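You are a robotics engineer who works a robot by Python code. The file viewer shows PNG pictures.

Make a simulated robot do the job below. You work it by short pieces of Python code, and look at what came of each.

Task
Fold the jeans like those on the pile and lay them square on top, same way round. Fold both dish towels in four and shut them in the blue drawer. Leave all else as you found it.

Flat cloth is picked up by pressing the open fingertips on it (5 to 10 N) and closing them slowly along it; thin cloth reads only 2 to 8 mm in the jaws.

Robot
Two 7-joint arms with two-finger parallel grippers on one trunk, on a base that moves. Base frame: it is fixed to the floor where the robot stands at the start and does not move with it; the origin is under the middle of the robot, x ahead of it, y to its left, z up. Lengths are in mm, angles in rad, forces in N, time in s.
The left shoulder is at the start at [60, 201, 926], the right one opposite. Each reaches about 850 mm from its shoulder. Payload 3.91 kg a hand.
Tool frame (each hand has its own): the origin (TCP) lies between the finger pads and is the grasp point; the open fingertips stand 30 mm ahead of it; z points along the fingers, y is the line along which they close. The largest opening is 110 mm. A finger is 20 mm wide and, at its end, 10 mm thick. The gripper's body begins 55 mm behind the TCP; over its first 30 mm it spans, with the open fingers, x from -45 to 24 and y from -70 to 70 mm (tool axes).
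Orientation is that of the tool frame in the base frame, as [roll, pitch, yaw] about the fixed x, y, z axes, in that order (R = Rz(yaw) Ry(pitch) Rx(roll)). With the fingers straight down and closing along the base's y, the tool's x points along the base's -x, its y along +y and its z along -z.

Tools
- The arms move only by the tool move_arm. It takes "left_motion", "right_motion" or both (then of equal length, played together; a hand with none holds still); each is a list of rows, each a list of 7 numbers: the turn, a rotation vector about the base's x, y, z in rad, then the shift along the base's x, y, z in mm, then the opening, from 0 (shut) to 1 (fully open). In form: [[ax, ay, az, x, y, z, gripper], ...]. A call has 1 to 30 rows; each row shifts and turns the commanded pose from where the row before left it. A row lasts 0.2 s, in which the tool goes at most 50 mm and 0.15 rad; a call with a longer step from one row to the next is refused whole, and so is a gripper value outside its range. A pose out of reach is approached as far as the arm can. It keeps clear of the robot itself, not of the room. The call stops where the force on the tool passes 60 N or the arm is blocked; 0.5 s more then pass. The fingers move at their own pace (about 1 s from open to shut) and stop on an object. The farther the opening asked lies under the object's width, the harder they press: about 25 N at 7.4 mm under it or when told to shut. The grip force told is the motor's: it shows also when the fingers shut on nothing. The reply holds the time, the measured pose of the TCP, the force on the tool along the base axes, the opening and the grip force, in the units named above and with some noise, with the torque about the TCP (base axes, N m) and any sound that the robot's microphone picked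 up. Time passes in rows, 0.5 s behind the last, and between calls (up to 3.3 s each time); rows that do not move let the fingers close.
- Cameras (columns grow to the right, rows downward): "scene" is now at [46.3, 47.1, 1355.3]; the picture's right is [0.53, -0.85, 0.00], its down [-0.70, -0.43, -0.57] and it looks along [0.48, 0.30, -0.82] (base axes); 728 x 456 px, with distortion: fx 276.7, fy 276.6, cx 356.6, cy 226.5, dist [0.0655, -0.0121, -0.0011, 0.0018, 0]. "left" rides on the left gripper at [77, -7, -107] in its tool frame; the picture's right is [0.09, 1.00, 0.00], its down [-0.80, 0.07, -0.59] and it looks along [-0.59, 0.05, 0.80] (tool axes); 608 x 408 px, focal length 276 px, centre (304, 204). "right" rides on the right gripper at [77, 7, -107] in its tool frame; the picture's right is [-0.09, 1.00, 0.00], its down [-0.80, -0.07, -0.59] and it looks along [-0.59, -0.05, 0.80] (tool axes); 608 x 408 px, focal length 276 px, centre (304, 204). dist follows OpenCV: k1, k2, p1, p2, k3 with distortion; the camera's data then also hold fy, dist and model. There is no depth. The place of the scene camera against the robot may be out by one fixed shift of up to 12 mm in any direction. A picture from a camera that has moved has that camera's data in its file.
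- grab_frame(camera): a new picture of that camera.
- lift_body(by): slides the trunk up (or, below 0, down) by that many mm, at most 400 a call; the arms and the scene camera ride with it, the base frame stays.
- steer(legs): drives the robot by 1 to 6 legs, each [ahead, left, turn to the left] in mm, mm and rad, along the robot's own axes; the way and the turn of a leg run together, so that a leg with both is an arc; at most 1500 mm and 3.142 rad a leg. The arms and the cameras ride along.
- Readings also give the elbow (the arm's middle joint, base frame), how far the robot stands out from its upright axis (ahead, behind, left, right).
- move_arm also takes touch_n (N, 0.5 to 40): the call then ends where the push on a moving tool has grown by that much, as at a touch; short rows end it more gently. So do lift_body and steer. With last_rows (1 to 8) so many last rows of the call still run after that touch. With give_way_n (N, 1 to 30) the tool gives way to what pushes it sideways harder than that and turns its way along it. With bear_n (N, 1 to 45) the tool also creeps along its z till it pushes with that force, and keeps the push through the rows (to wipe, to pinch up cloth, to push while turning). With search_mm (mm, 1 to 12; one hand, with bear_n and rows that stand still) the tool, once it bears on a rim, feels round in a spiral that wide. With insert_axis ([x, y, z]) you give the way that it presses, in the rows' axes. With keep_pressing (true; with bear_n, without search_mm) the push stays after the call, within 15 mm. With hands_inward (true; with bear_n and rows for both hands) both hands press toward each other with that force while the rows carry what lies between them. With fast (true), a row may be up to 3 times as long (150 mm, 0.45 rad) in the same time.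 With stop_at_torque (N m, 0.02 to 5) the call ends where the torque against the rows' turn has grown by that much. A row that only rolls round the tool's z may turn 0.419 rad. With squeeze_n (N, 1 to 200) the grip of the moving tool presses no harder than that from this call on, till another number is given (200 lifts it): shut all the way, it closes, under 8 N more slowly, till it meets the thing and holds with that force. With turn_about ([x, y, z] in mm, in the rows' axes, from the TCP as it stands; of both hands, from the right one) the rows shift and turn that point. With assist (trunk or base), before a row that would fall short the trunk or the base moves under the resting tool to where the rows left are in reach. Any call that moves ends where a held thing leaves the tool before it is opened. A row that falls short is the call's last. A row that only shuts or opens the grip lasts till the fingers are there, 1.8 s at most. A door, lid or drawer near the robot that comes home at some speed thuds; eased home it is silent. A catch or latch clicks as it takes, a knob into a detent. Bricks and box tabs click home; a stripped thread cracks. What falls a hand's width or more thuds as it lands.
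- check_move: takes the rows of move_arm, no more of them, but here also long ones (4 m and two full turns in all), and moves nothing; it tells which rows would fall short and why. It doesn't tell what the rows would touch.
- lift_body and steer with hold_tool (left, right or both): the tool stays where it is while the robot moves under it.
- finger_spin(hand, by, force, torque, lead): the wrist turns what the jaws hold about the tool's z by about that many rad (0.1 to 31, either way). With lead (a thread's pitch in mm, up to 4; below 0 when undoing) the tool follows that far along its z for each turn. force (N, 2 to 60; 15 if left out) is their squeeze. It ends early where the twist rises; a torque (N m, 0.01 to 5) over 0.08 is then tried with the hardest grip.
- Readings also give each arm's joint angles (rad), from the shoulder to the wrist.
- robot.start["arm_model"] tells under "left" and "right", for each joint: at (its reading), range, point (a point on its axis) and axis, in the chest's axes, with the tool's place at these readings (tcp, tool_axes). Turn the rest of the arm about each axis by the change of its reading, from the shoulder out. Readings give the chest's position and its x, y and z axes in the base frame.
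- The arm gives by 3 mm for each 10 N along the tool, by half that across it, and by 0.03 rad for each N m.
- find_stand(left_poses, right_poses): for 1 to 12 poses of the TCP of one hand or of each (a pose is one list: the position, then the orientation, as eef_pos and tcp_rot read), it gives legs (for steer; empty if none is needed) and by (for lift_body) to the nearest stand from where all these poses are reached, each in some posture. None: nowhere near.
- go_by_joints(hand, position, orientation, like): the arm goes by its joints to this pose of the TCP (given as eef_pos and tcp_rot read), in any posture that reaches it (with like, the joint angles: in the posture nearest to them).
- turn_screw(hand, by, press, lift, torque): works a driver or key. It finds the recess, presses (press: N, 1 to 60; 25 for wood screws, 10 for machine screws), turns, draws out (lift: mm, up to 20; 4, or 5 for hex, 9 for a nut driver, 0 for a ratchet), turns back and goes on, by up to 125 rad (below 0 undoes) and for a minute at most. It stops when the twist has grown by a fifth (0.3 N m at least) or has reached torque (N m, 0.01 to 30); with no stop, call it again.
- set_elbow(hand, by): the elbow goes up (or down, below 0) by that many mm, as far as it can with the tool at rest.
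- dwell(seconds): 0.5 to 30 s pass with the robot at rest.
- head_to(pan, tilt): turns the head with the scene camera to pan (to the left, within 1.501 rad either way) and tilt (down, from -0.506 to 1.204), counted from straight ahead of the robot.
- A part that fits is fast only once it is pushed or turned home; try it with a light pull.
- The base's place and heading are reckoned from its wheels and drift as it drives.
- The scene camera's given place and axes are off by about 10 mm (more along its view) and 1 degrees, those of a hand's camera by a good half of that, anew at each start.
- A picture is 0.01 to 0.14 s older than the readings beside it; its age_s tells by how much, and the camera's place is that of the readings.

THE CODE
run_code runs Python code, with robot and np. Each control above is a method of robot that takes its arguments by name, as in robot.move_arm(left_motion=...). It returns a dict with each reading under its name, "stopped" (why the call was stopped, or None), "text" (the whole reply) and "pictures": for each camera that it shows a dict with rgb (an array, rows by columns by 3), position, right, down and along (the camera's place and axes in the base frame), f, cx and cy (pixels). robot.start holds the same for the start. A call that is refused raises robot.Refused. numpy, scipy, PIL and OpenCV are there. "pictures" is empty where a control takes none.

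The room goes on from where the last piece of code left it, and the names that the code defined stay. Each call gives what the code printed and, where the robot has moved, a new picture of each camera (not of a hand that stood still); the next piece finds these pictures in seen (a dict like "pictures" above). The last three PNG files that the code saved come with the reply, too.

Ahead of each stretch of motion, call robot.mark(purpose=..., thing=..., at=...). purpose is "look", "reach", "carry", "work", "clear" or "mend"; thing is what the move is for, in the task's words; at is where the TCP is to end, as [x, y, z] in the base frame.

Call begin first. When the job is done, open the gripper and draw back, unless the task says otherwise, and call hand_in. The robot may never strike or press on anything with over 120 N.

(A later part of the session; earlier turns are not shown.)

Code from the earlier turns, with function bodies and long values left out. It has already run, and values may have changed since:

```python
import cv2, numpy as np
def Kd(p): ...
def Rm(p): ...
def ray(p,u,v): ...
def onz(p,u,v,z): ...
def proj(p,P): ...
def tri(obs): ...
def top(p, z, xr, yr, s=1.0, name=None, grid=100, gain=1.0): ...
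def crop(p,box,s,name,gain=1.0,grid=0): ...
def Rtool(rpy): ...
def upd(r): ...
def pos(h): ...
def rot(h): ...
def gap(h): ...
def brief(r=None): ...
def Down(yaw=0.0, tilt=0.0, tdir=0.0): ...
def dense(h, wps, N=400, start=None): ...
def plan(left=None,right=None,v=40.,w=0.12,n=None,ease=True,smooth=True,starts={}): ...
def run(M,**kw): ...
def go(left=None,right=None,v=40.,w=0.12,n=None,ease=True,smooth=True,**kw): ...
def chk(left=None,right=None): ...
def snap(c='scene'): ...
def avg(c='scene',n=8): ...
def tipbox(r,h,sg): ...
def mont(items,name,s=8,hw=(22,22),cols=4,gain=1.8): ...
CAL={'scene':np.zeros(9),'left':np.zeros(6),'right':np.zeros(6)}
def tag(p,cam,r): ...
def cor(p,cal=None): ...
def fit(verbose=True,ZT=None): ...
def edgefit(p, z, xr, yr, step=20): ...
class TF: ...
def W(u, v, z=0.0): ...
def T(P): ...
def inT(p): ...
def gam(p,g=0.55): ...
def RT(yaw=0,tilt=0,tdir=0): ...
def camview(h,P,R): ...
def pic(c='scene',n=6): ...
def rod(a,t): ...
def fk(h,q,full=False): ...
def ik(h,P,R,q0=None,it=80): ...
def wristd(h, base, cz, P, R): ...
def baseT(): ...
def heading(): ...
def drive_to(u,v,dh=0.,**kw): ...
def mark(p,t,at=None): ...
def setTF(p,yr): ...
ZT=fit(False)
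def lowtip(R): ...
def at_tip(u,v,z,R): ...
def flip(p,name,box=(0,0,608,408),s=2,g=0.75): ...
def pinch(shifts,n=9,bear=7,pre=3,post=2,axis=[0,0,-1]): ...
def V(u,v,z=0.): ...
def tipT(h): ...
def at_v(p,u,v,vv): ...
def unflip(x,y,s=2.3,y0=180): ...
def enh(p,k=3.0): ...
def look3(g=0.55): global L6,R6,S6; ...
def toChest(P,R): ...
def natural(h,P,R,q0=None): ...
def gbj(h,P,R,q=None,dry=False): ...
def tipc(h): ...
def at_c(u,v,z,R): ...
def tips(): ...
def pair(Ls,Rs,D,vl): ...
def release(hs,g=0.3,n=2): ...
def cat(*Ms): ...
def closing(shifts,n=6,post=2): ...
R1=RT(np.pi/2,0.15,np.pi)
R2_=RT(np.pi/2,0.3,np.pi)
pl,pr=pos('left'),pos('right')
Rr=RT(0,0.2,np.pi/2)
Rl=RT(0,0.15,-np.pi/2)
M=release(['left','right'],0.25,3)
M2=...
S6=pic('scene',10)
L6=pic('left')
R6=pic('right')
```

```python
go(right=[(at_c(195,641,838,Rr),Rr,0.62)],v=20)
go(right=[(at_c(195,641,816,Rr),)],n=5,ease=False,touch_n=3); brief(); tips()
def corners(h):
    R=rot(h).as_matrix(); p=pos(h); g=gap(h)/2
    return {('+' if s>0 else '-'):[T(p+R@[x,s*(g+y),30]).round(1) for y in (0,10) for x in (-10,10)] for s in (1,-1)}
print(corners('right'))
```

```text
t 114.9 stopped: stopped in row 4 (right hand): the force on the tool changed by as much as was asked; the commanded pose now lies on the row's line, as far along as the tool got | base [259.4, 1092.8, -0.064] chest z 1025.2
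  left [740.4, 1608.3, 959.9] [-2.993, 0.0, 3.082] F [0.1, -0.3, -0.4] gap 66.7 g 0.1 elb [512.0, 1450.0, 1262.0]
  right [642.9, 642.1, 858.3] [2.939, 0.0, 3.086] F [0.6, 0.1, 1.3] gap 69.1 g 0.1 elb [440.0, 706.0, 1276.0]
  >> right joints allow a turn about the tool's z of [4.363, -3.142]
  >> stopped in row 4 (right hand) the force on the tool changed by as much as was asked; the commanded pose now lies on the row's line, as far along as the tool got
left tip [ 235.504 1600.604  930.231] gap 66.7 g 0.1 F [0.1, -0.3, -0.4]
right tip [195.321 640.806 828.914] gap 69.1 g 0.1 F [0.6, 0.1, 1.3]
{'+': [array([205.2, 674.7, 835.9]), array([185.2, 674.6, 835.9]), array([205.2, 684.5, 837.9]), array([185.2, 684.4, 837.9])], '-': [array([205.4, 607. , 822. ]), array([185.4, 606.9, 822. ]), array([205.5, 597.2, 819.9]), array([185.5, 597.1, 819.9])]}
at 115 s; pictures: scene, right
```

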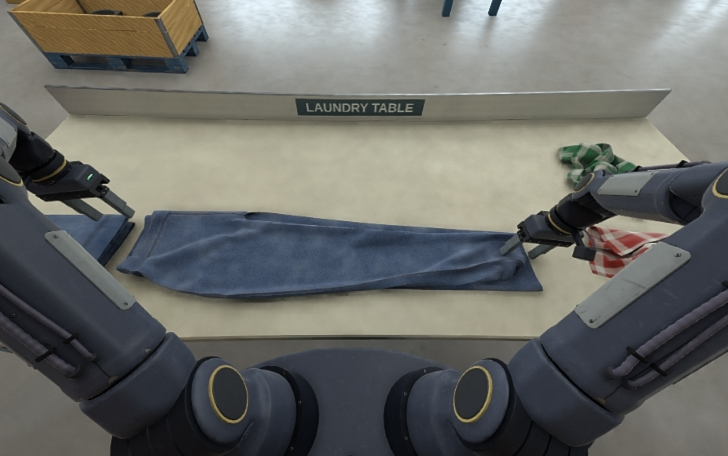

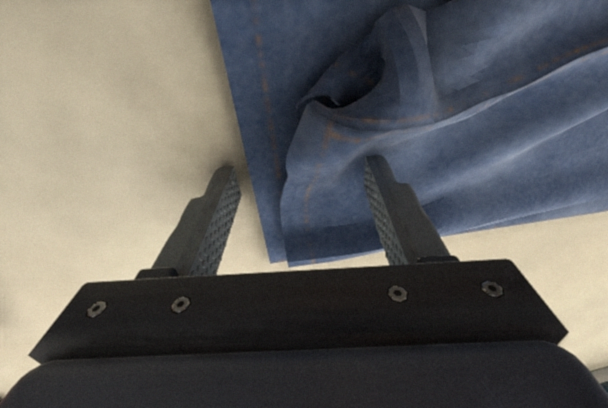

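```python
ZT=820.
def rows_from(poses,start):
    rows=[]; p0,R0=start
    for p,R,g in poses:
        rows.append([*map(float,(R*R0.inv()).as_rotvec()),*map(float,np.array(p)-p0),float(g)]); p0,R0=np.array(p),R
    return rows
def sweep(h,Rf,inner,sg,g0,dh,n=8,gend=12,tmax=0.32,pre=2):
    # inner: base point of the pinning finger's inner tip edge; sg: its side in tool y; Rf(tilt) gives the orientation
    poses=[]
    for g in [g0]*(pre+1)+list(np.linspace(g0,0,n+1)[1:])+[0,0]:
        ge=max(g,gend); t=min(tmax,np.arcsin(dh/(ge+10))); R=Rf(t)
        poses.append((np.array(inner)-R.apply([0,sg*ge/2,30]),R,g/110))
    return rows_from(poses,(pos(h),rot(h)))
mark('work','jeans, hems',at_c(195,668,826,Rr))
rows=sweep('right',lambda t:RT(0,t,np.pi/2),W(195,675,827.5),1,69,7.5)
run({'right_motion':rows},bear_n=7,insert_axis=[0,0,-1]); brief(); tips(); print(corners('right'))
```

```text
t 117.6 stopped: None | base [259.4, 1092.8, -0.064] chest z 1025.3
  left [740.2, 1608.3, 959.9] [-2.993, 0.0, 3.082] F [0.0, -0.2, -0.4] gap 66.7 g 0.1 elb [512.0, 1450.0, 1262.0]
  right [643.5, 665.4, 853.7] [2.831, 0.002, 3.082] F [-1.7, -3.6, 7.0] gap 13.4 g 24.9 elb [440.0, 698.0, 1271.0]
  >> left_mean force [0.04, -0.32, -0.4]
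  >> right_mean force [-1.54, -4.19, 7.62]
  >> right joints allow a turn about the tool's z of [4.363, -3.142]
left tip [ 235.305 1600.592  930.231] gap 66.7 g 0.1 F [0.0, -0.2, -0.4]
right tip [194.624 667.233 825.135] gap 13.4 g 24.9 F [-1.7, -3.6, 7.0]
{'+': [array([204.6, 673.6, 827.2]), array([184.6, 673.6, 827.2]), array([204.6, 683.1, 830.3]), array([184.6, 683.1, 830.2])], '-': [array([204.6, 660.8, 823.1]), array([184.6, 660.9, 823.1]), array([204.6, 651.3, 820.1]), array([184.6, 651.3, 820. ])]}
at 118 s; pictures: scene, right
```

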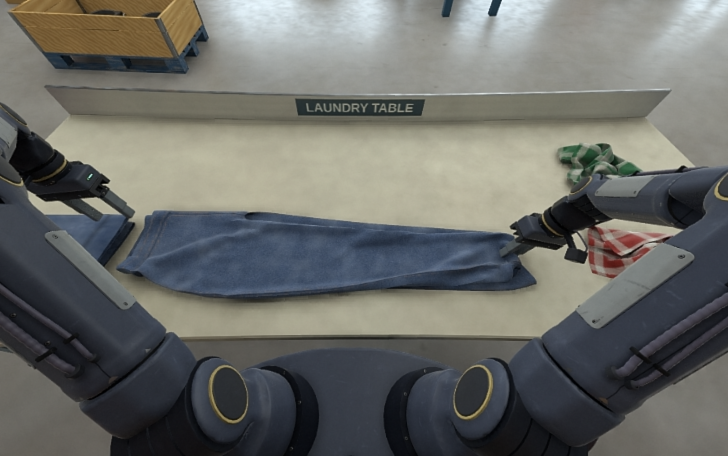

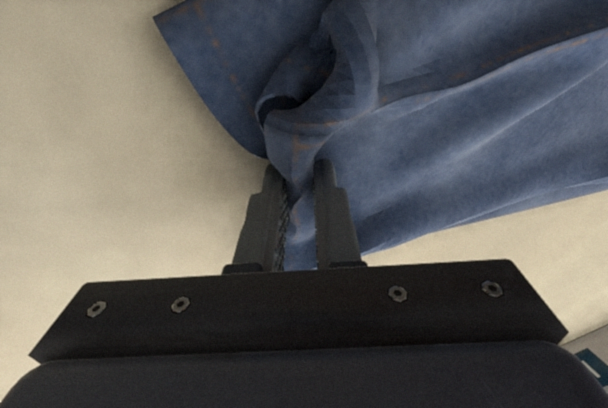

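```python
zt=fit(False,ZT=820.); print(zt,CAL); S6['cam']='scene'; setTF(S6,(700,1500))
print(tipc('right'))
u0,v0,_=tipc('right'); vf=v0+232
Rw=[]
for th,rad,t in [(12,228,.3),(35,222,.3),(65,212,.2),(95,205,0),(115,205,-.2)]:
    R=RT(0,t,np.pi/2); Rw.append((at_c(u0,vf-rad*np.cos(np.radians(th)),826+rad*np.sin(np.radians(th)),R),R,0))
mark('work','jeans, fold the hems in',at_c(u0,vf+222,845,Rr))
go(right=Rw,v=30); tips(); S6=pic('scene',10); R6=pic('right')
crop(gam(S6,0.7),(110,130,560,310),3.2,'a.png',gain=1.2,grid=20)
```

```text
819.7651899843261 {'scene': array([-0.009,  0.007, -0.007,  1.541,  8.366, -8.685,  4.745, -2.808, -2.076]), 'left': array([  0.001,  -0.003,  -0.   , -10.541,   3.597,   0.227]), 'right': array([ 0.   ,  0.006, -0.001,  1.654, -4.116,  5.832])}
TF -0.06006711009880964 [406.929  20.      0.   ] 38 0.36695266441730706
[197.453 667.606 825.135]
left tip [ 237.482 1601.682  929.935] gap 66.7 g 0.0 F [0.1, -0.4, -0.4]
right tip [ 198.302  988.529 1009.121] gap 12.3 g 21.7 F [-0.2, 0.2, -0.8]
at 122 s; pictures: scene, right, a.png
```

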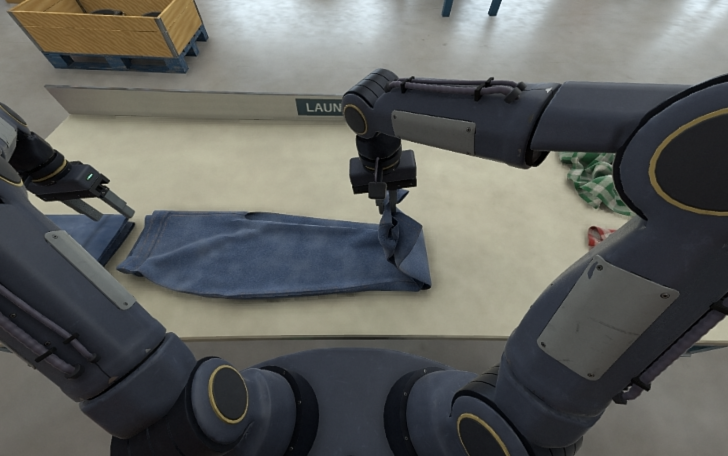

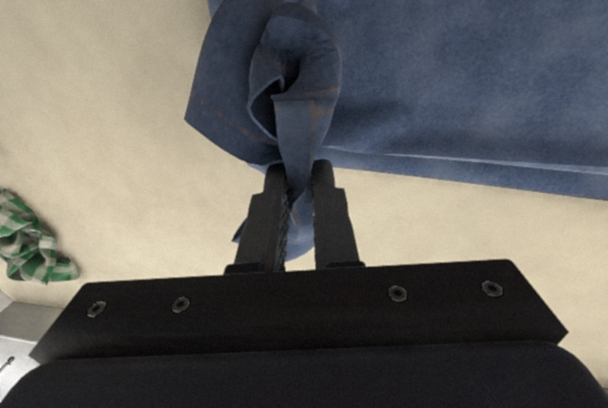

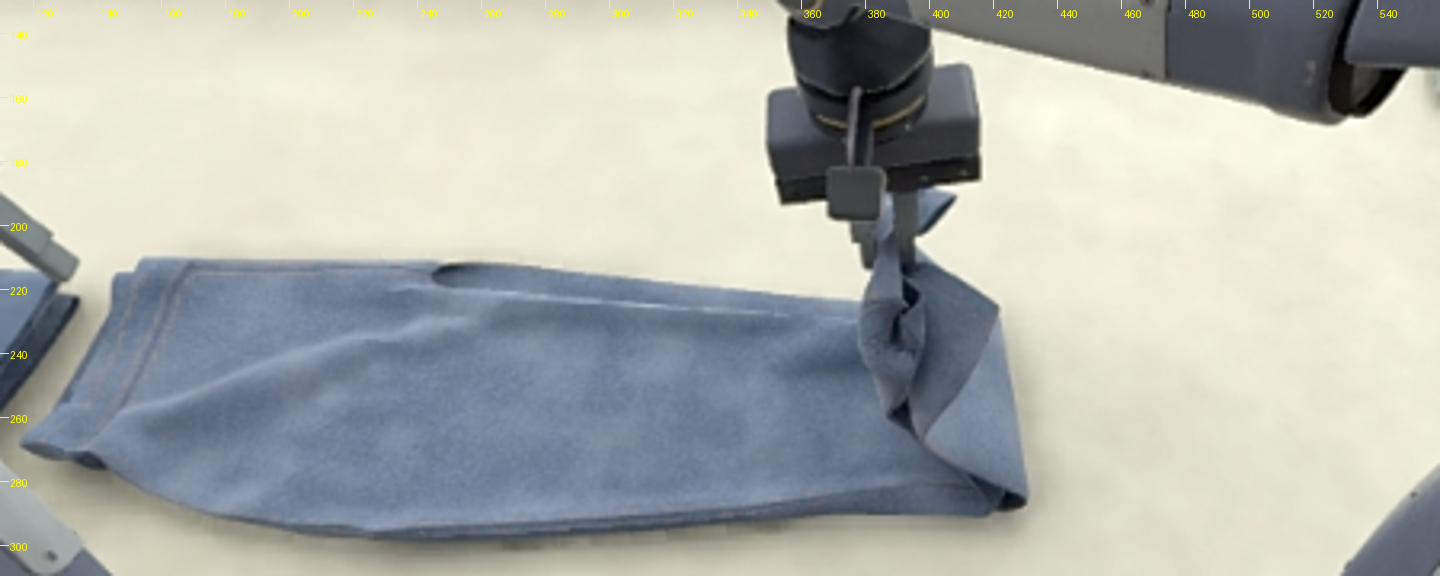

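```python
Rw=[]
for th,rad,t in [(130,210,-.5),(148,216,-.75),(164,221,-.85),(173,224,-.85)]:
    R=RT(0,t,np.pi/2); Rw.append((at_c(u0,vf-rad*np.cos(np.radians(th)),826+rad*np.sin(np.radians(th)),R),R,0))
chk(right=Rw)
go(right=Rw,v=26); brief(); tips(); S6=pic('scene',10); R6=pic('right')
crop(gam(S6,0.7),(200,150,480,310),5,'a.png',gain=1.2,grid=20)
```

```text
every row is in reach
t 124.9 stopped: None | base [259.4, 1092.8, -0.064] chest z 1025.3
  left [740.4, 1609.1, 959.6] [-2.992, 0.0, 3.082] F [0.1, -0.4, -0.5] gap 66.7 g 0.2 elb [511.0, 1450.0, 1263.0]
  right [672.4, 1149.9, 872.5] [-2.29, -0.002, 3.08] F [-0.2, 0.1, -0.1] gap 7.4 g 17.4 elb [541.0, 1077.0, 1175.0]
  >> right joints allow a turn about the tool's z of [2.443, -4.189]
left tip [ 237.476 1601.782  929.935] gap 66.7 g 0.2 F [0.1, -0.4, -0.5]
right tip [ 197.089 1121.229  852.736] gap 7.4 g 17.4 F [-0.2, 0.1, -0.1]
at 125 s; pictures: scene, right, a.png
```

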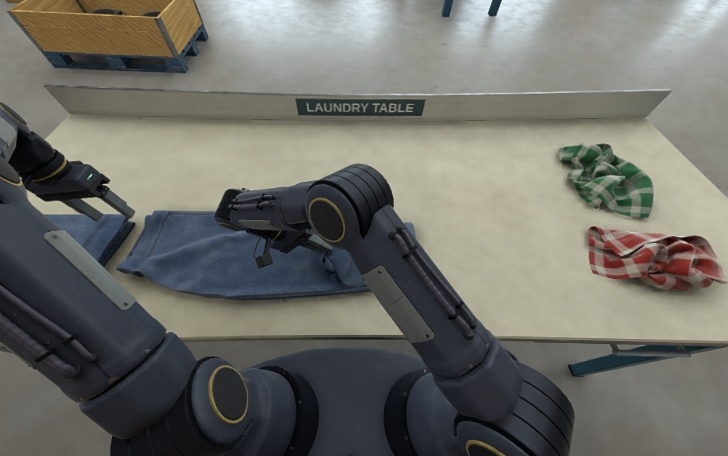

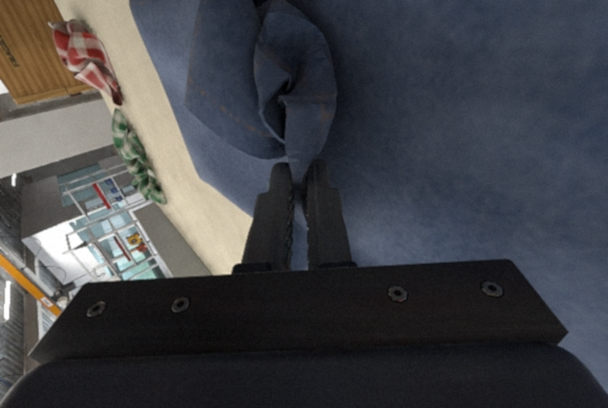

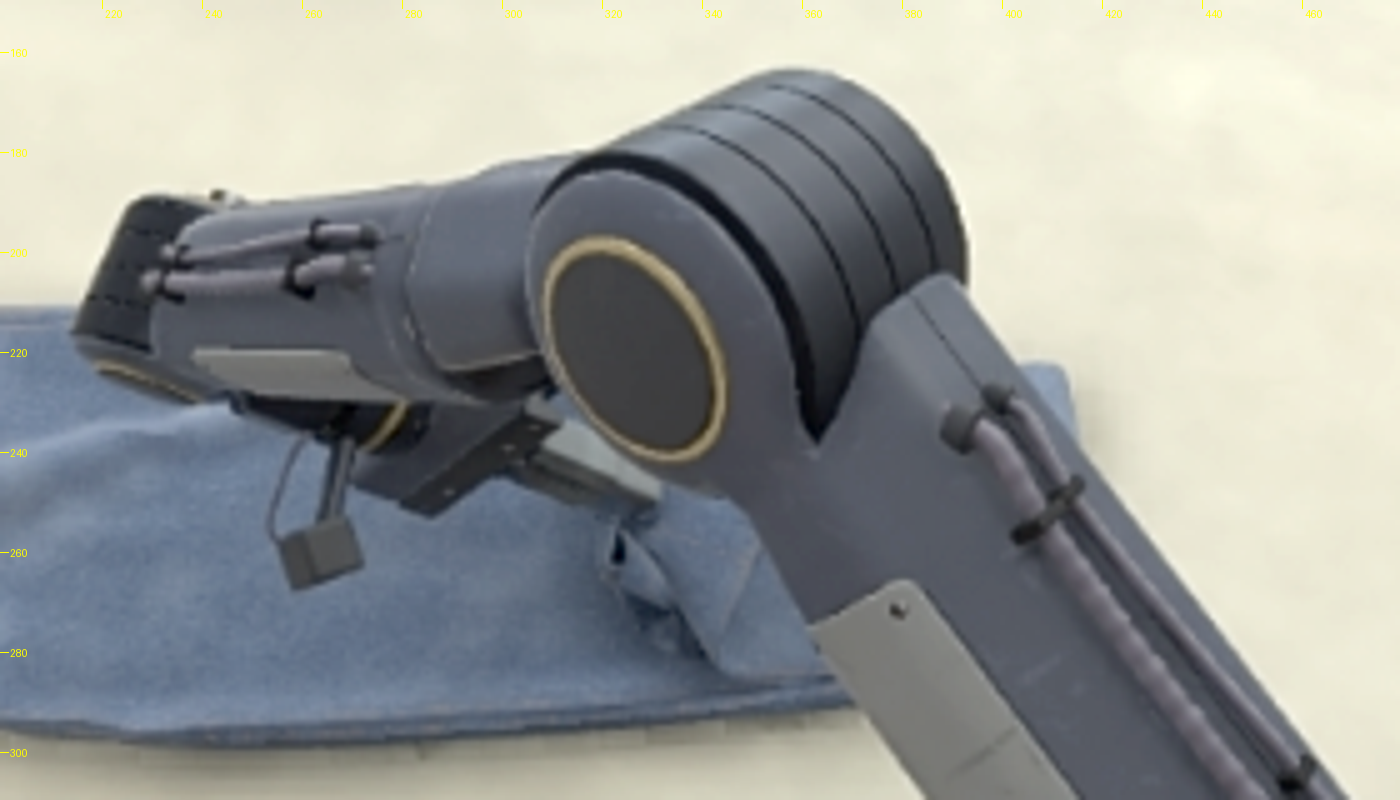

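```python
pr=pos('right'); mark('clear','jeans',at_c(170,860,960,RT()))
M=release(['right'],0.25,2)
M2=plan(right=[(pr+V(0,28,30),None,0.3),(at_c(190,1080,950,RT(0,-.4,np.pi/2)),RT(0,-.4,np.pi/2),0.5),(at_c(170,860,960,RT()),RT(),0.6)],v=40,w=0.14)
run(cat(M,M2)); brief(); S6=pic('scene',12)
crop(gam(S6,0.7),(230,190,450,310),6.5,'b.png',gain=1.2,grid=20)
top(inT(gam(S6,0.75)),ZT+15,(0,400),(800,1700),1.6,'a.png',gain=1.15,grid=50)
```

```text
t 128.6 stopped: None | base [259.4, 1092.8, -0.064] chest z 1025.0
  left [740.4, 1608.8, 959.6] [-2.992, 0.0, 3.082] F [0.1, -0.2, -0.6] gap 66.7 g 0.1 elb [512.0, 1450.0, 1262.0]
  right [627.8, 868.0, 990.9] [-3.14, 0.004, 3.082] F [-0.2, 0.2, 0.1] gap 65.1 g 0.0 elb [363.0, 774.0, 1338.0]
  >> right joints allow a turn about the tool's z of [2.618, -3.491]
at 129 s; pictures: scene, right, b.png, a.png
```

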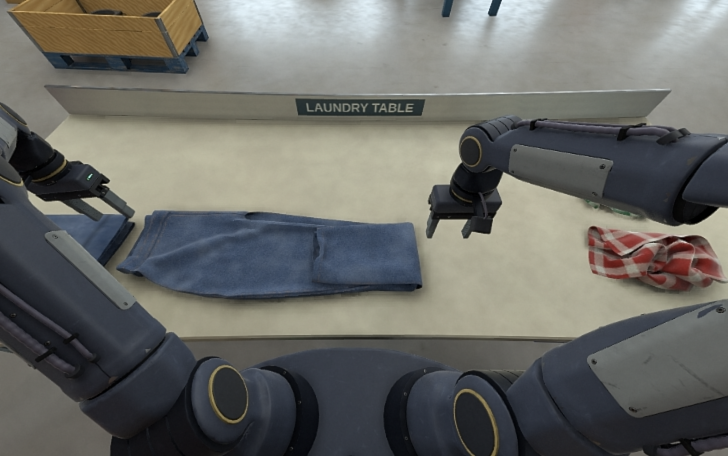

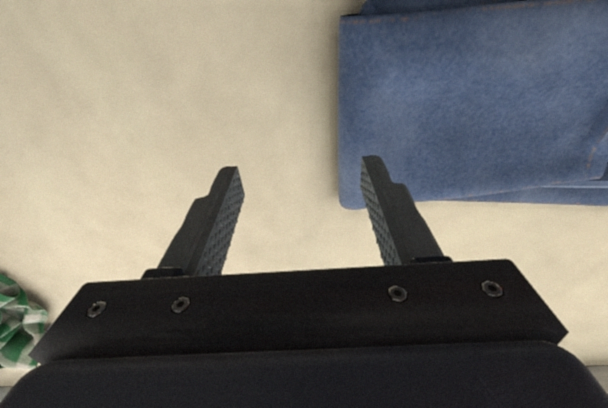

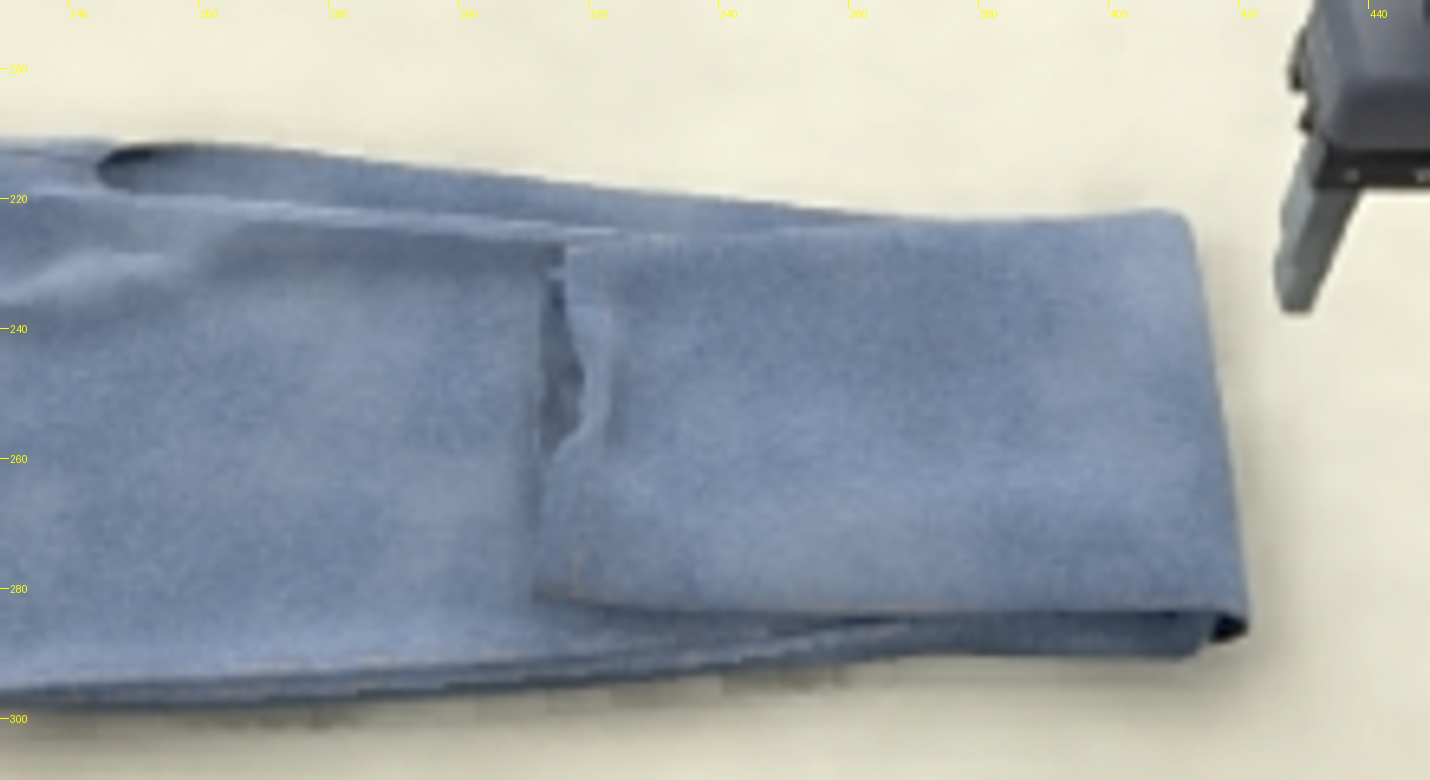

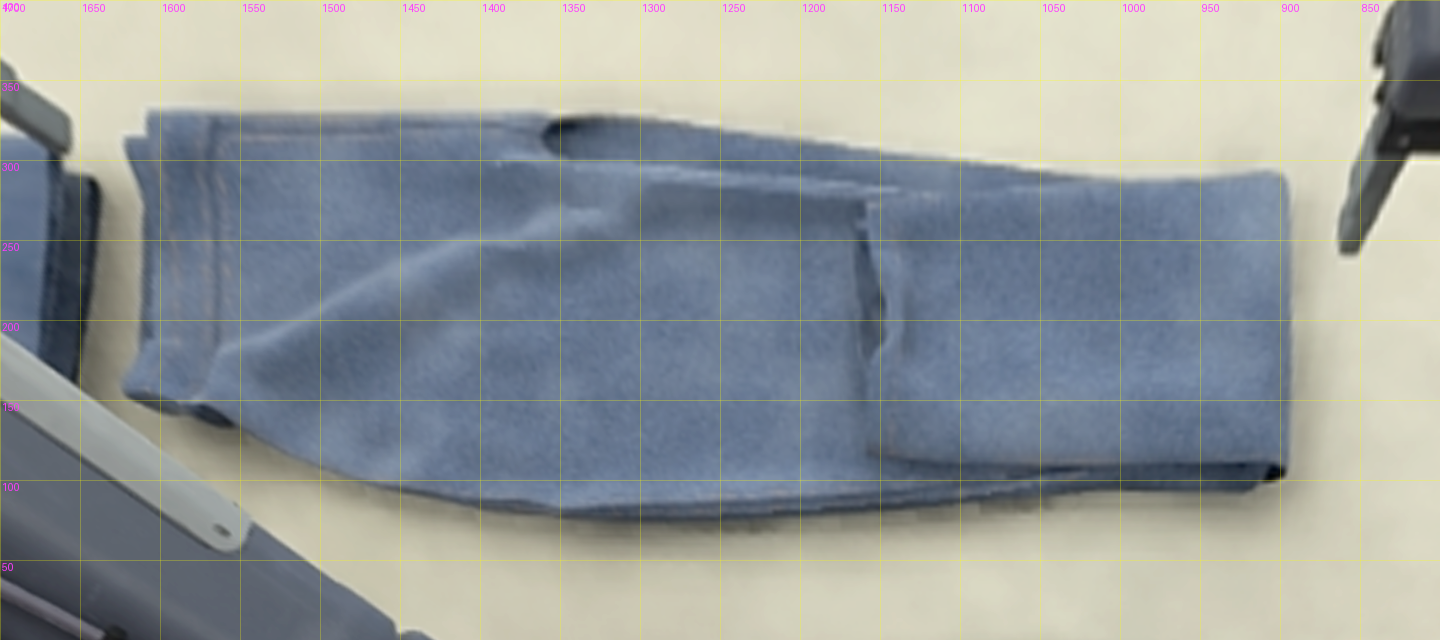

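```python
RL=lambda t:RT(0,t,-np.pi/2)
Rl=RL(0.09); Rr=RT(0,0.3,np.pi/2)
mark('reach','jeans, waistband',at_c(235,1593,826,Rl))
go(left=[(at_c(235,1593,880,Rl),Rl,0.55),(at_c(235,1593,838,Rl),Rl,0.55)],right=[(at_c(190,700,965,Rr),Rr,0.7),(at_c(200,610,960,Rr),Rr,0.8)],v=32)
L6=pic('left'); top(inT(gam(L6,0.75)),ZT+6,(150,350),(1500,1700),3,'a.png',gain=1.15,grid=50); tips(); print(corners('left'))
```

```text
left tip [ 234.552 1592.408  837.918] gap 60.6 g 0.1 F [0.1, -0.3, -0.2]
right tip [199.518 609.681 959.854] gap 88.2 g 0.1 F [0.1, 0.2, 0.2]
{'+': [array([ 244.5, 1622.6,  835.2]), array([ 224.5, 1622.6,  835.3]), array([ 244.5, 1632.6,  834.3]), array([ 224.5, 1632.5,  834.4])], '-': [array([ 244.6, 1562.2,  840.6]), array([ 224.6, 1562.2,  840.6]), array([ 244.6, 1552.3,  841.5]), array([ 224.6, 1552.3,  841.5])]}
at 131 s; pictures: scene, right, left, a.png
```

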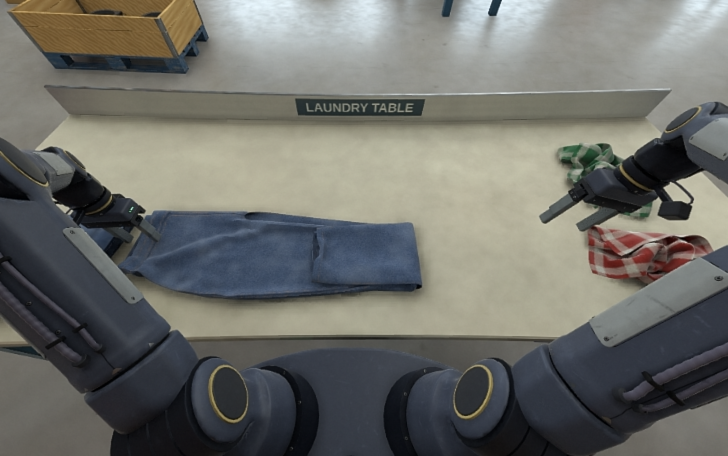

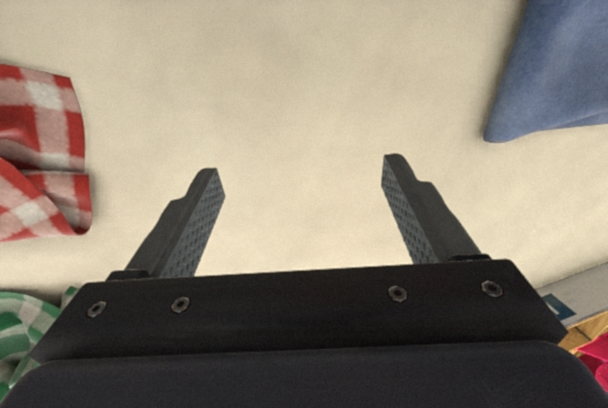

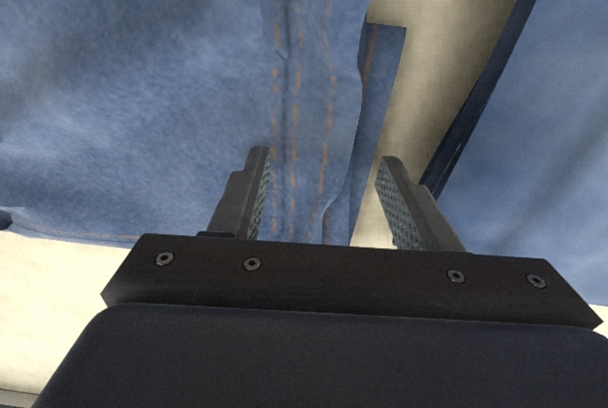

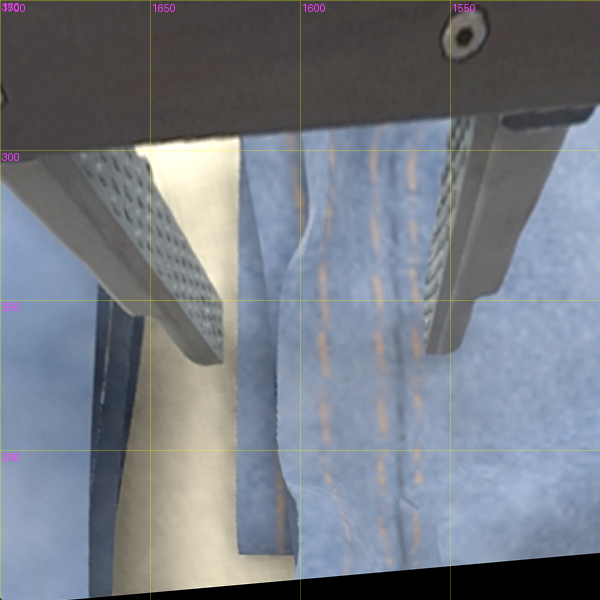

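```python
go(left=[(at_c(235,1595.5,825,Rl),)],n=3,ease=False); tips()
mark('work','jeans, waistband',at_c(235,1572,825,Rl))
rows=sweep('left',RL,W(235,1565,826.5),-1,60,6.5,n=7,tmax=0.28)
run({'left_motion':rows},bear_n=7,insert_axis=[0,0,-1]); brief(); tips(); print(corners('left'))
```

```text
left tip [ 235.294 1595.556  825.818] gap 60.8 g 0.1 F [-0.1, -0.8, 0.1]
right tip [200.433 609.906 959.845] gap 88.2 g 0.1 F [0.1, 0.0, 0.5]
t 134.9 stopped: None | base [259.4, 1092.8, -0.064] chest z 1025.2
  left [736.7, 1583.5, 853.3] [-2.861, 0.009, 3.082] F [0.8, 1.7, 7.4] gap 9.1 g 24.5 elb [535.0, 1476.0, 1222.0]
  right [643.1, 607.8, 988.4] [2.841, -0.004, 3.082] F [0.0, -0.3, 0.4] gap 88.2 g 0.1 elb [401.0, 714.0, 1299.0]
  >> left_mean force [0.64, 1.75, 7.29]
  >> right_mean force [0.02, -0.23, 0.36]
  >> left joints allow a turn about the tool's z of [2.443, -4.189]
left tip [ 235.581 1572.169  824.474] gap 9.1 g 24.5 F [0.8, 1.7, 7.4]
right tip [200.34  609.8   959.745] gap 88.2 g 0.1 F [0.0, -0.3, 0.4]
{'+': [array([ 245.6, 1576.5,  823.3]), array([ 225.6, 1576.5,  823.1]), array([ 245.6, 1586.2,  820.5]), array([ 225.6, 1586.1,  820.4])], '-': [array([ 245.6, 1567.8,  825.8]), array([ 225.6, 1567.8,  825.6]), array([ 245.6, 1558.2,  828.6]), array([ 225.6, 1558.2,  828.4])]}
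at 135 s; pictures: scene, left
```

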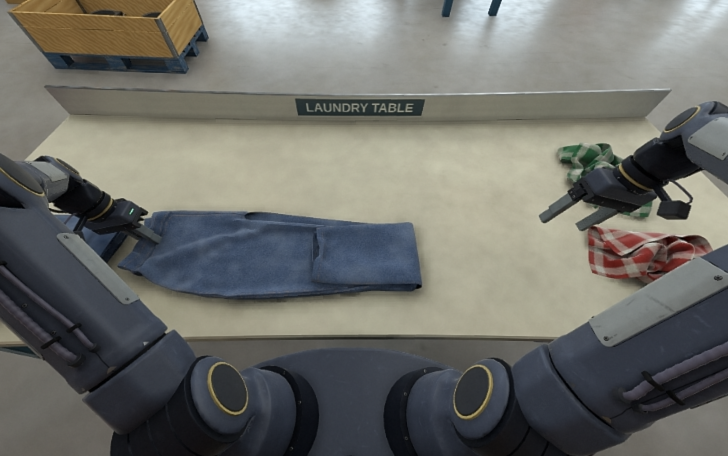

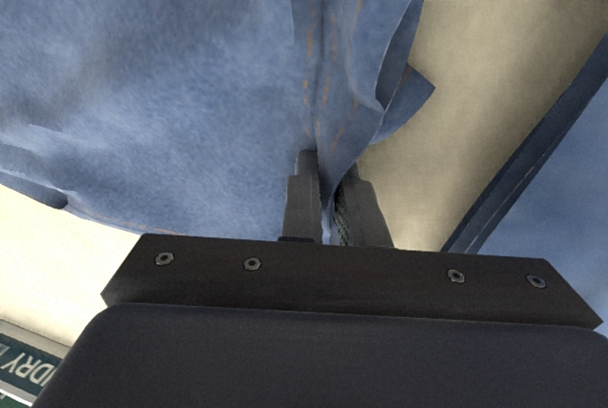

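```python
u0,v0,_=tipc('left'); vf=1239
def arcL(lst):
    o=[]
    for th,rad,t in lst:
        R=RL(t); o.append((at_c(u0,vf+rad*np.cos(np.radians(th)),826+rad*np.sin(np.radians(th)),R),R,0))
    return o
A1=arcL([(8,328,.28),(25,322,.3),(50,312,.25),(80,300,.1),(105,300,-.1),(122,305,-.25)])
A2=arcL([(138,312,-.4),(153,320,-.55),(165,328,-.62),(173,334,-.62)])
chk(left=A1+A2)
mark('work','jeans, fold the waist over',A2[-1][0])
go(left=A1,v=34); tips(); S6=pic('scene',10)
crop(gam(S6,0.7),(180,100,480,310),4,'a.png',gain=1.2,grid=20)
```

```text
every row is in reach
left tip [ 235.406 1074.926 1081.616] gap 8.2 g 21.8 F [0.1, 0.3, -2.5]
right tip [200.41  609.13  959.454] gap 88.2 g 0.0 F [0.0, 0.0, 0.3]
at 141 s; pictures: scene, left, a.png
```

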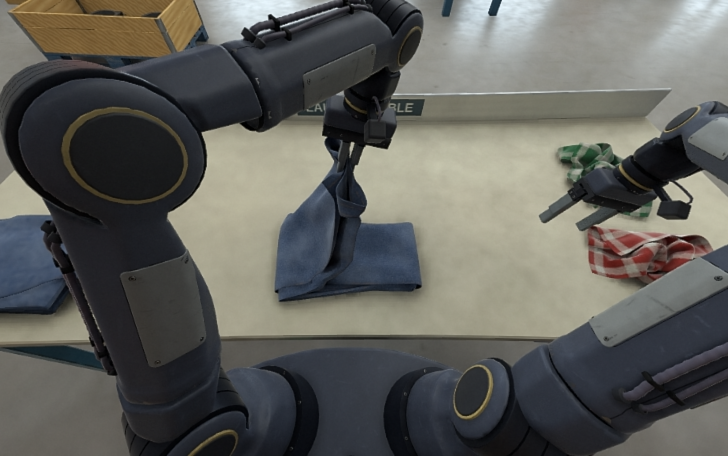

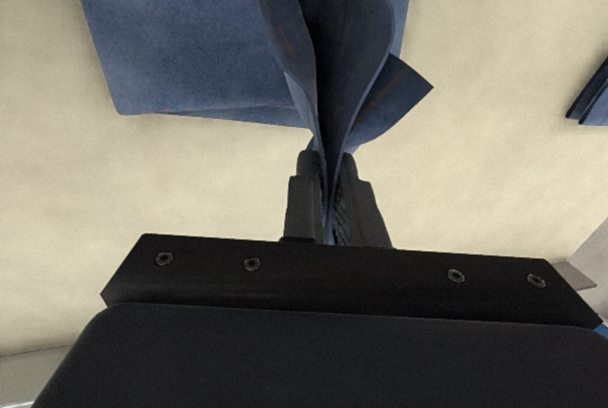

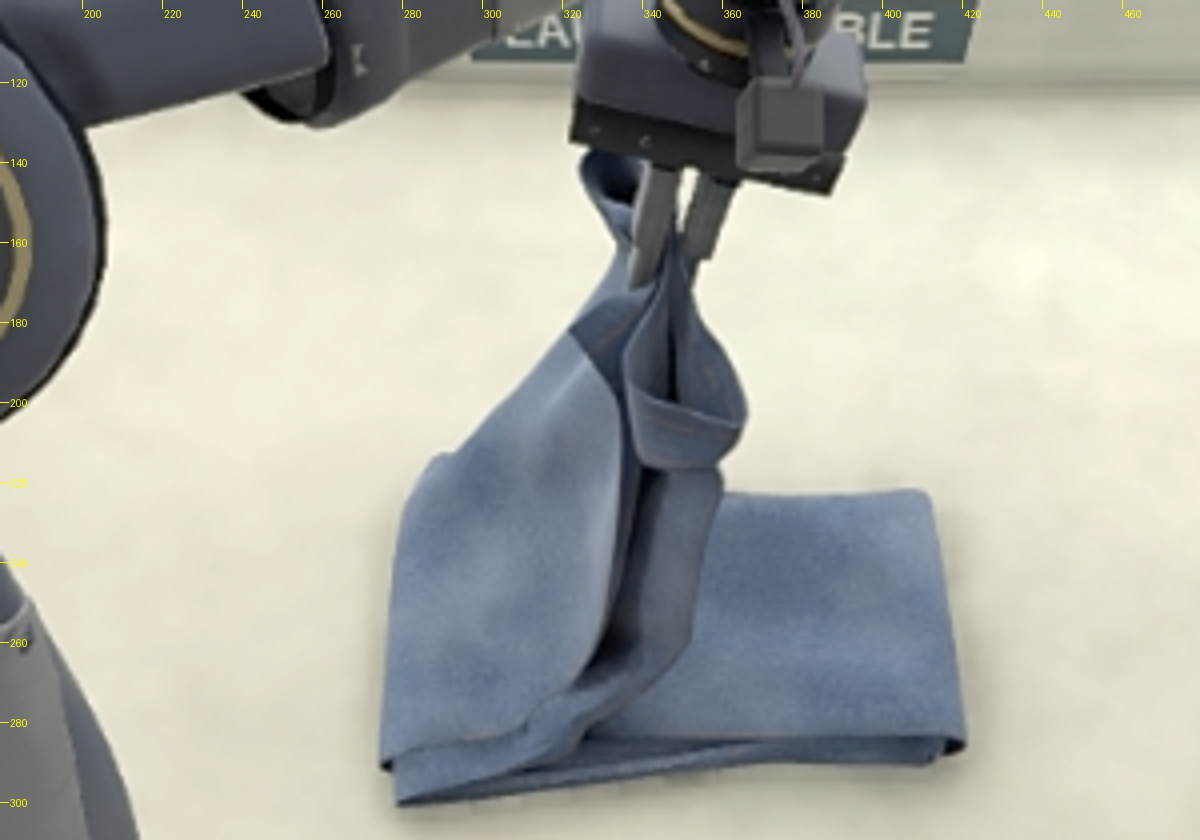

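```python
go(left=A2,v=28); brief(); tips(); S6=pic('scene',10); L6=pic('left')
crop(gam(S6,0.7),(230,160,480,320),5,'a.png',gain=1.2,grid=20)
```

```text
t 144.0 stopped: None | base [259.4, 1092.8, -0.064] chest z 1025.1
  left [695.5, 894.5, 891.0] [2.522, 0.002, 3.08] F [0.6, 0.6, -0.6] gap 8.2 g 21.7 elb [524.0, 1034.0, 1135.0]
  right [643.2, 607.0, 988.1] [2.84, -0.003, 3.082] F [0.1, 0.0, 0.8] gap 88.2 g 0.1 elb [400.0, 715.0, 1300.0]
  >> left joints allow a turn about the tool's z of [4.014, -2.269]
left tip [235.628 907.667 866.577] gap 8.2 g 21.7 F [0.6, 0.6, -0.6]
right tip [200.516 609.036 959.454] gap 88.2 g 0.1 F [0.1, 0.0, 0.8]
at 144 s; pictures: scene, left, a.png
```

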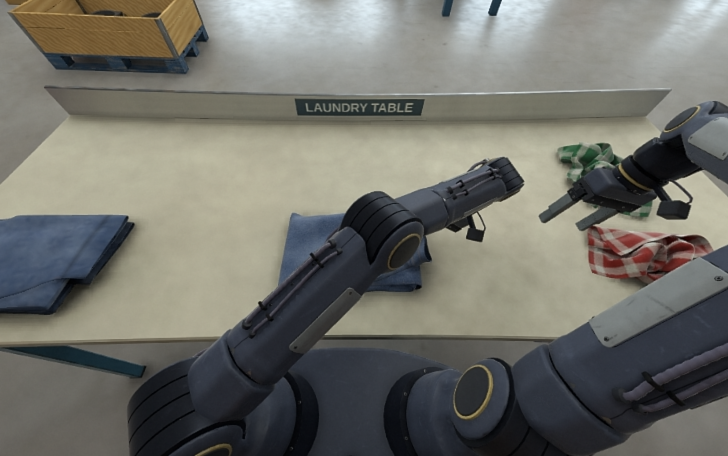

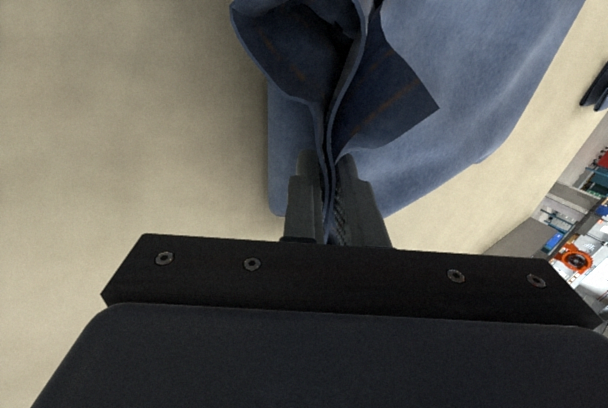

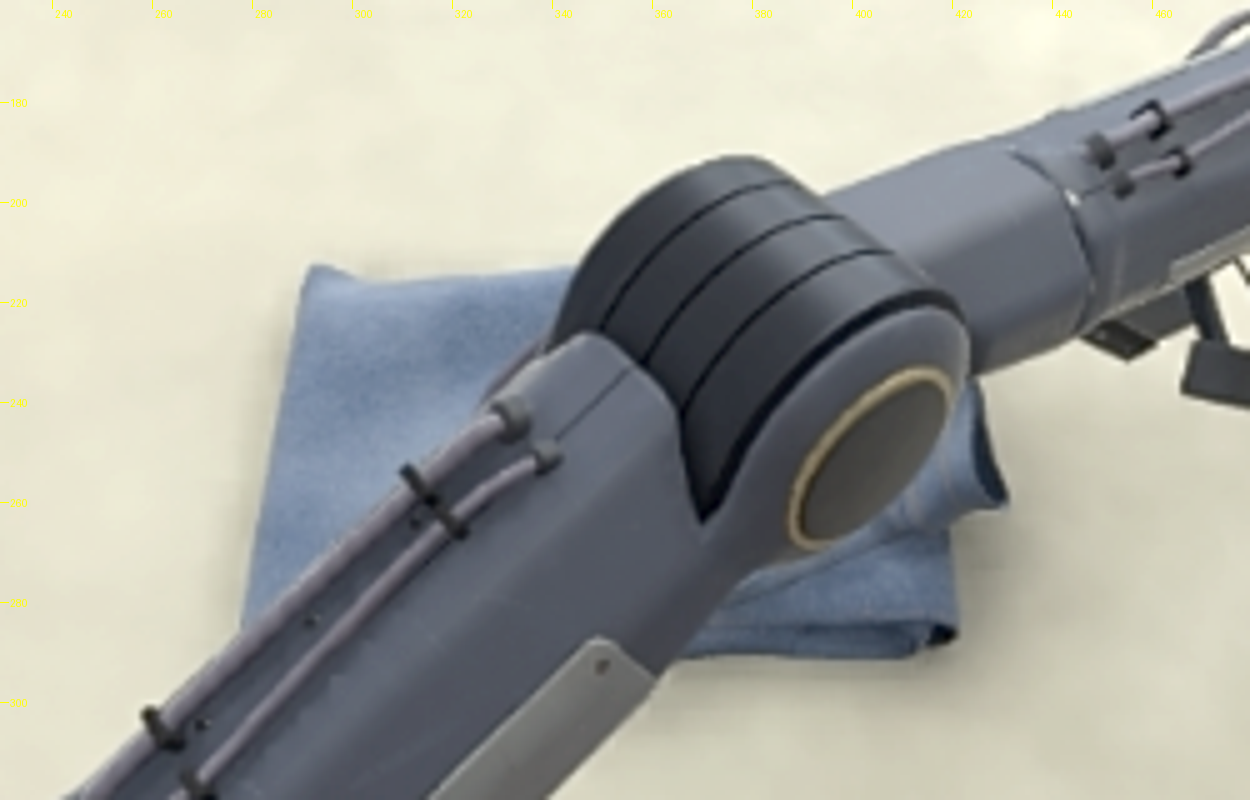

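```python
pl=pos('left'); mark('clear','jeans',at_c(170,1480,1010,RT()))
M=release(['left'],0.22,2)
M2=plan(left=[(pl+V(0,-30,6),None,0.25),(pl+V(0,-35,60),RL(-.45),0.4),(at_c(200,1100,1010,RL(-.1)),RL(-.1),0.6),(at_c(170,1480,1010,RT()),RT(),0.7)],v=42,w=0.14)
run(cat(M,M2)); brief(); S6=pic('scene',12)
crop(gam(S6,0.7),(250,190,470,310),6.5,'b.png',gain=1.2,grid=20)
top(inT(gam(S6,0.75)),ZT+25,(0,400),(800,1350),2,'a.png',gain=1.15,grid=50)
```

```text
t 154.8 stopped: None | base [259.4, 1092.8, -0.064] chest z 1025.1
  left [664.9, 1487.6, 1040.1] [3.136, 0.002, 3.082] F [-0.2, -0.6, -0.5] gap 74.9 g 0.1 elb [378.0, 1403.0, 1340.0]
  right [643.0, 607.7, 988.4] [2.841, -0.003, 3.082] F [-0.2, 0.3, 0.4] gap 88.2 g 0.0 elb [401.0, 714.0, 1299.0]
  >> left joints allow a turn about the tool's z of [2.618, -3.316]
at 155 s; pictures: scene, left, b.png, a.png
```

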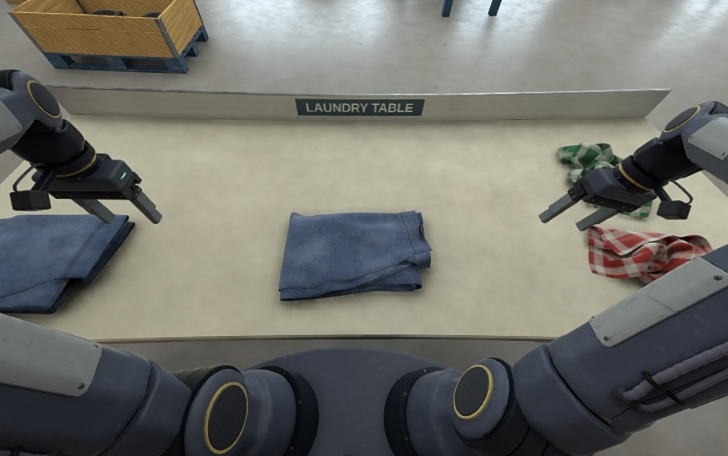

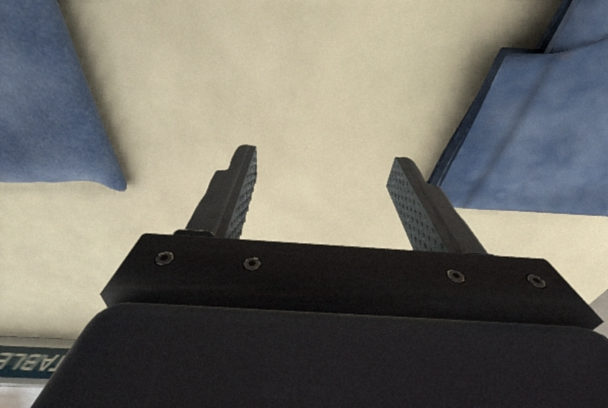

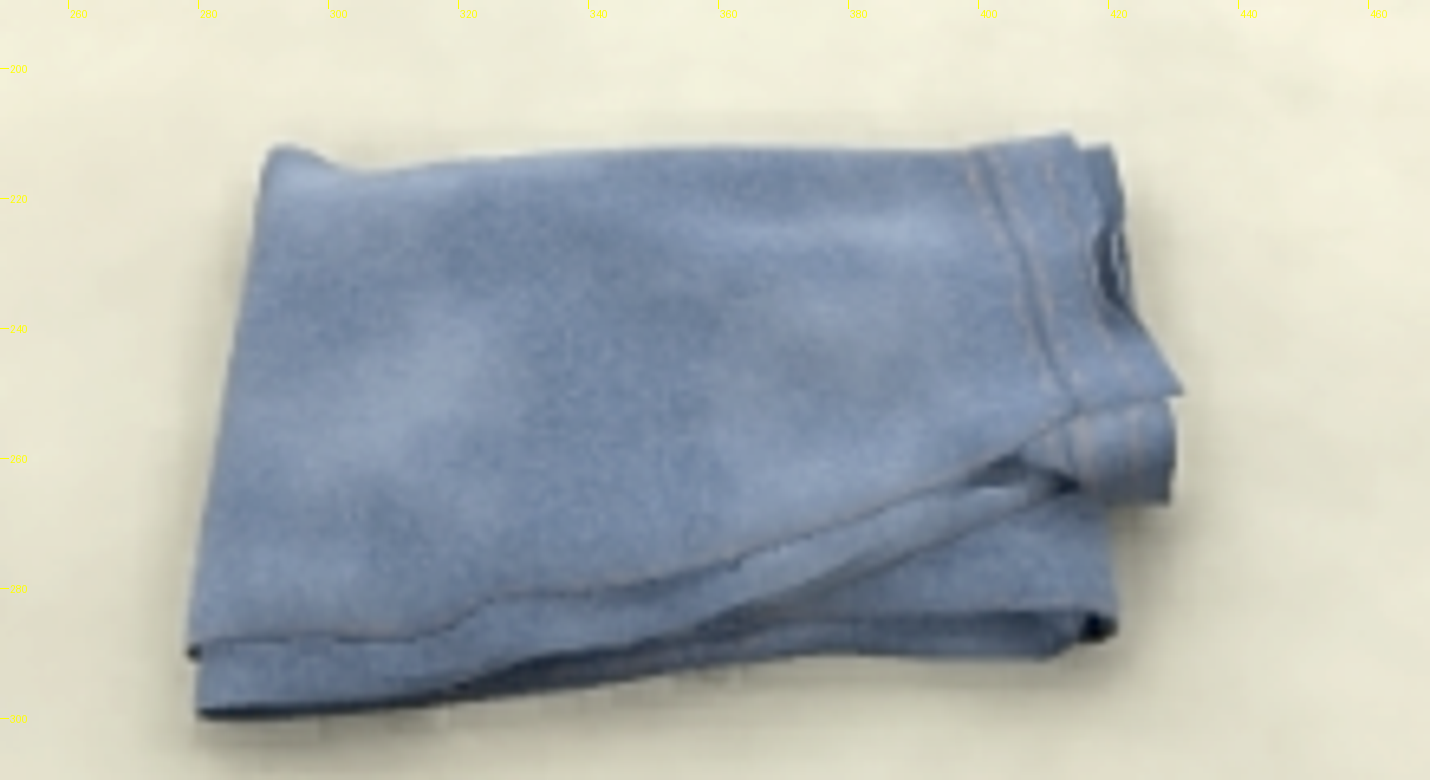

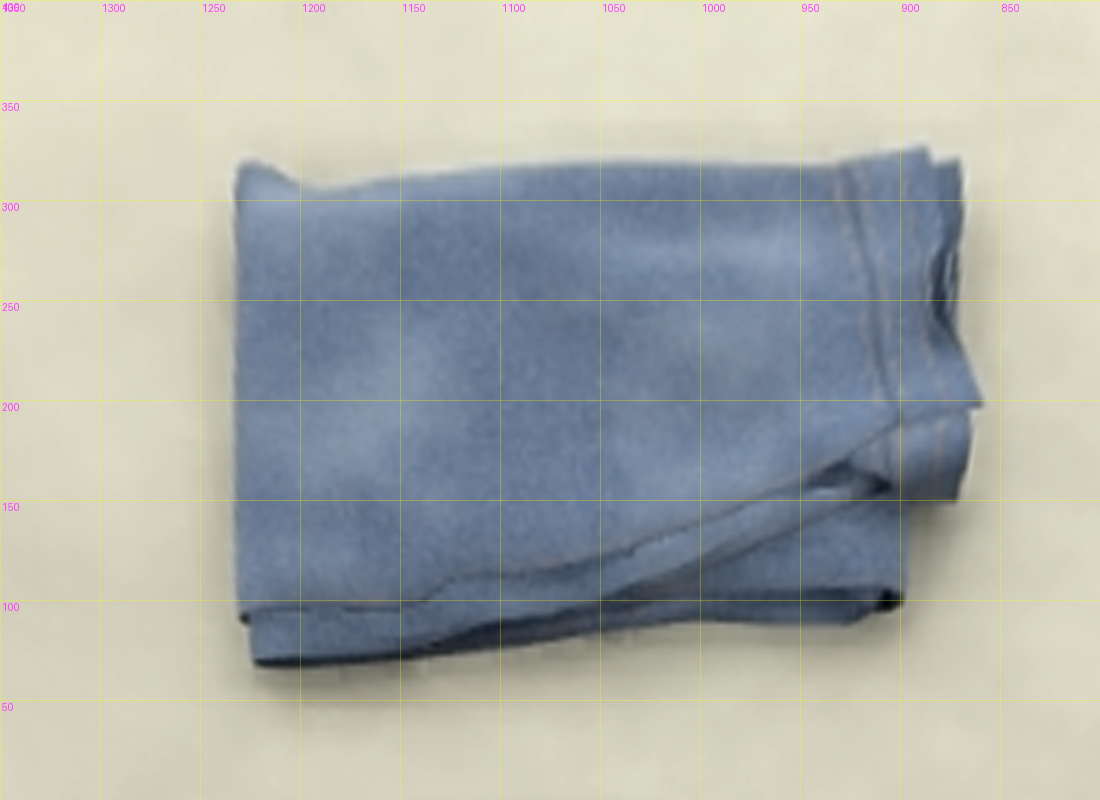

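```python
RR=lambda t:RT(0,t,np.pi/2)
def by_lower(u,v,t,g,dz=1.0):
    R=RR(t); return (W(u,v,ZT+dz+10*np.sin(t))-R.apply([0,-g/2,30]),R,g/110)
wp=[by_lower(218,790,0.5,85,60),by_lower(220,845,0.62,85,8),by_lower(220,872,0.62,85,2),by_lower(220,896,0.62,85,1.5)]
mark('reach','folded jeans',wp[-1][0])
go(right=wp,v=30); brief(); print(corners('right')); R6=pic('right')
flip(R6,'c.png',box=(100,130,508,408),s=3,g=0.6)
```

```text
t 158.1 stopped: None | base [259.4, 1092.8, -0.064] chest z 1025.0
  left [665.1, 1487.9, 1039.9] [3.136, 0.0, 3.081] F [0.3, -0.3, -0.6] gap 74.9 g 0.0 elb [378.0, 1403.0, 1340.0]
  right [680.9, 918.7, 876.4] [2.527, 0.003, 3.084] F [0.0, -0.7, 0.0] gap 85.1 g 0.1 elb [474.0, 738.0, 1278.0]
  >> right joints allow a turn about the tool's z of [4.014, -3.84]
{'+': [array([229.4, 965.6, 876.5]), array([209.4, 965.6, 876.4]), array([229.4, 973.8, 882.2]), array([209.4, 973.7, 882.2])], '-': [array([229.7, 896.1, 827.4]), array([209.7, 896. , 827.3]), array([229.8, 887.9, 821.6]), array([209.8, 887.9, 821.6])]}
at 158 s; pictures: scene, right, c.png
```

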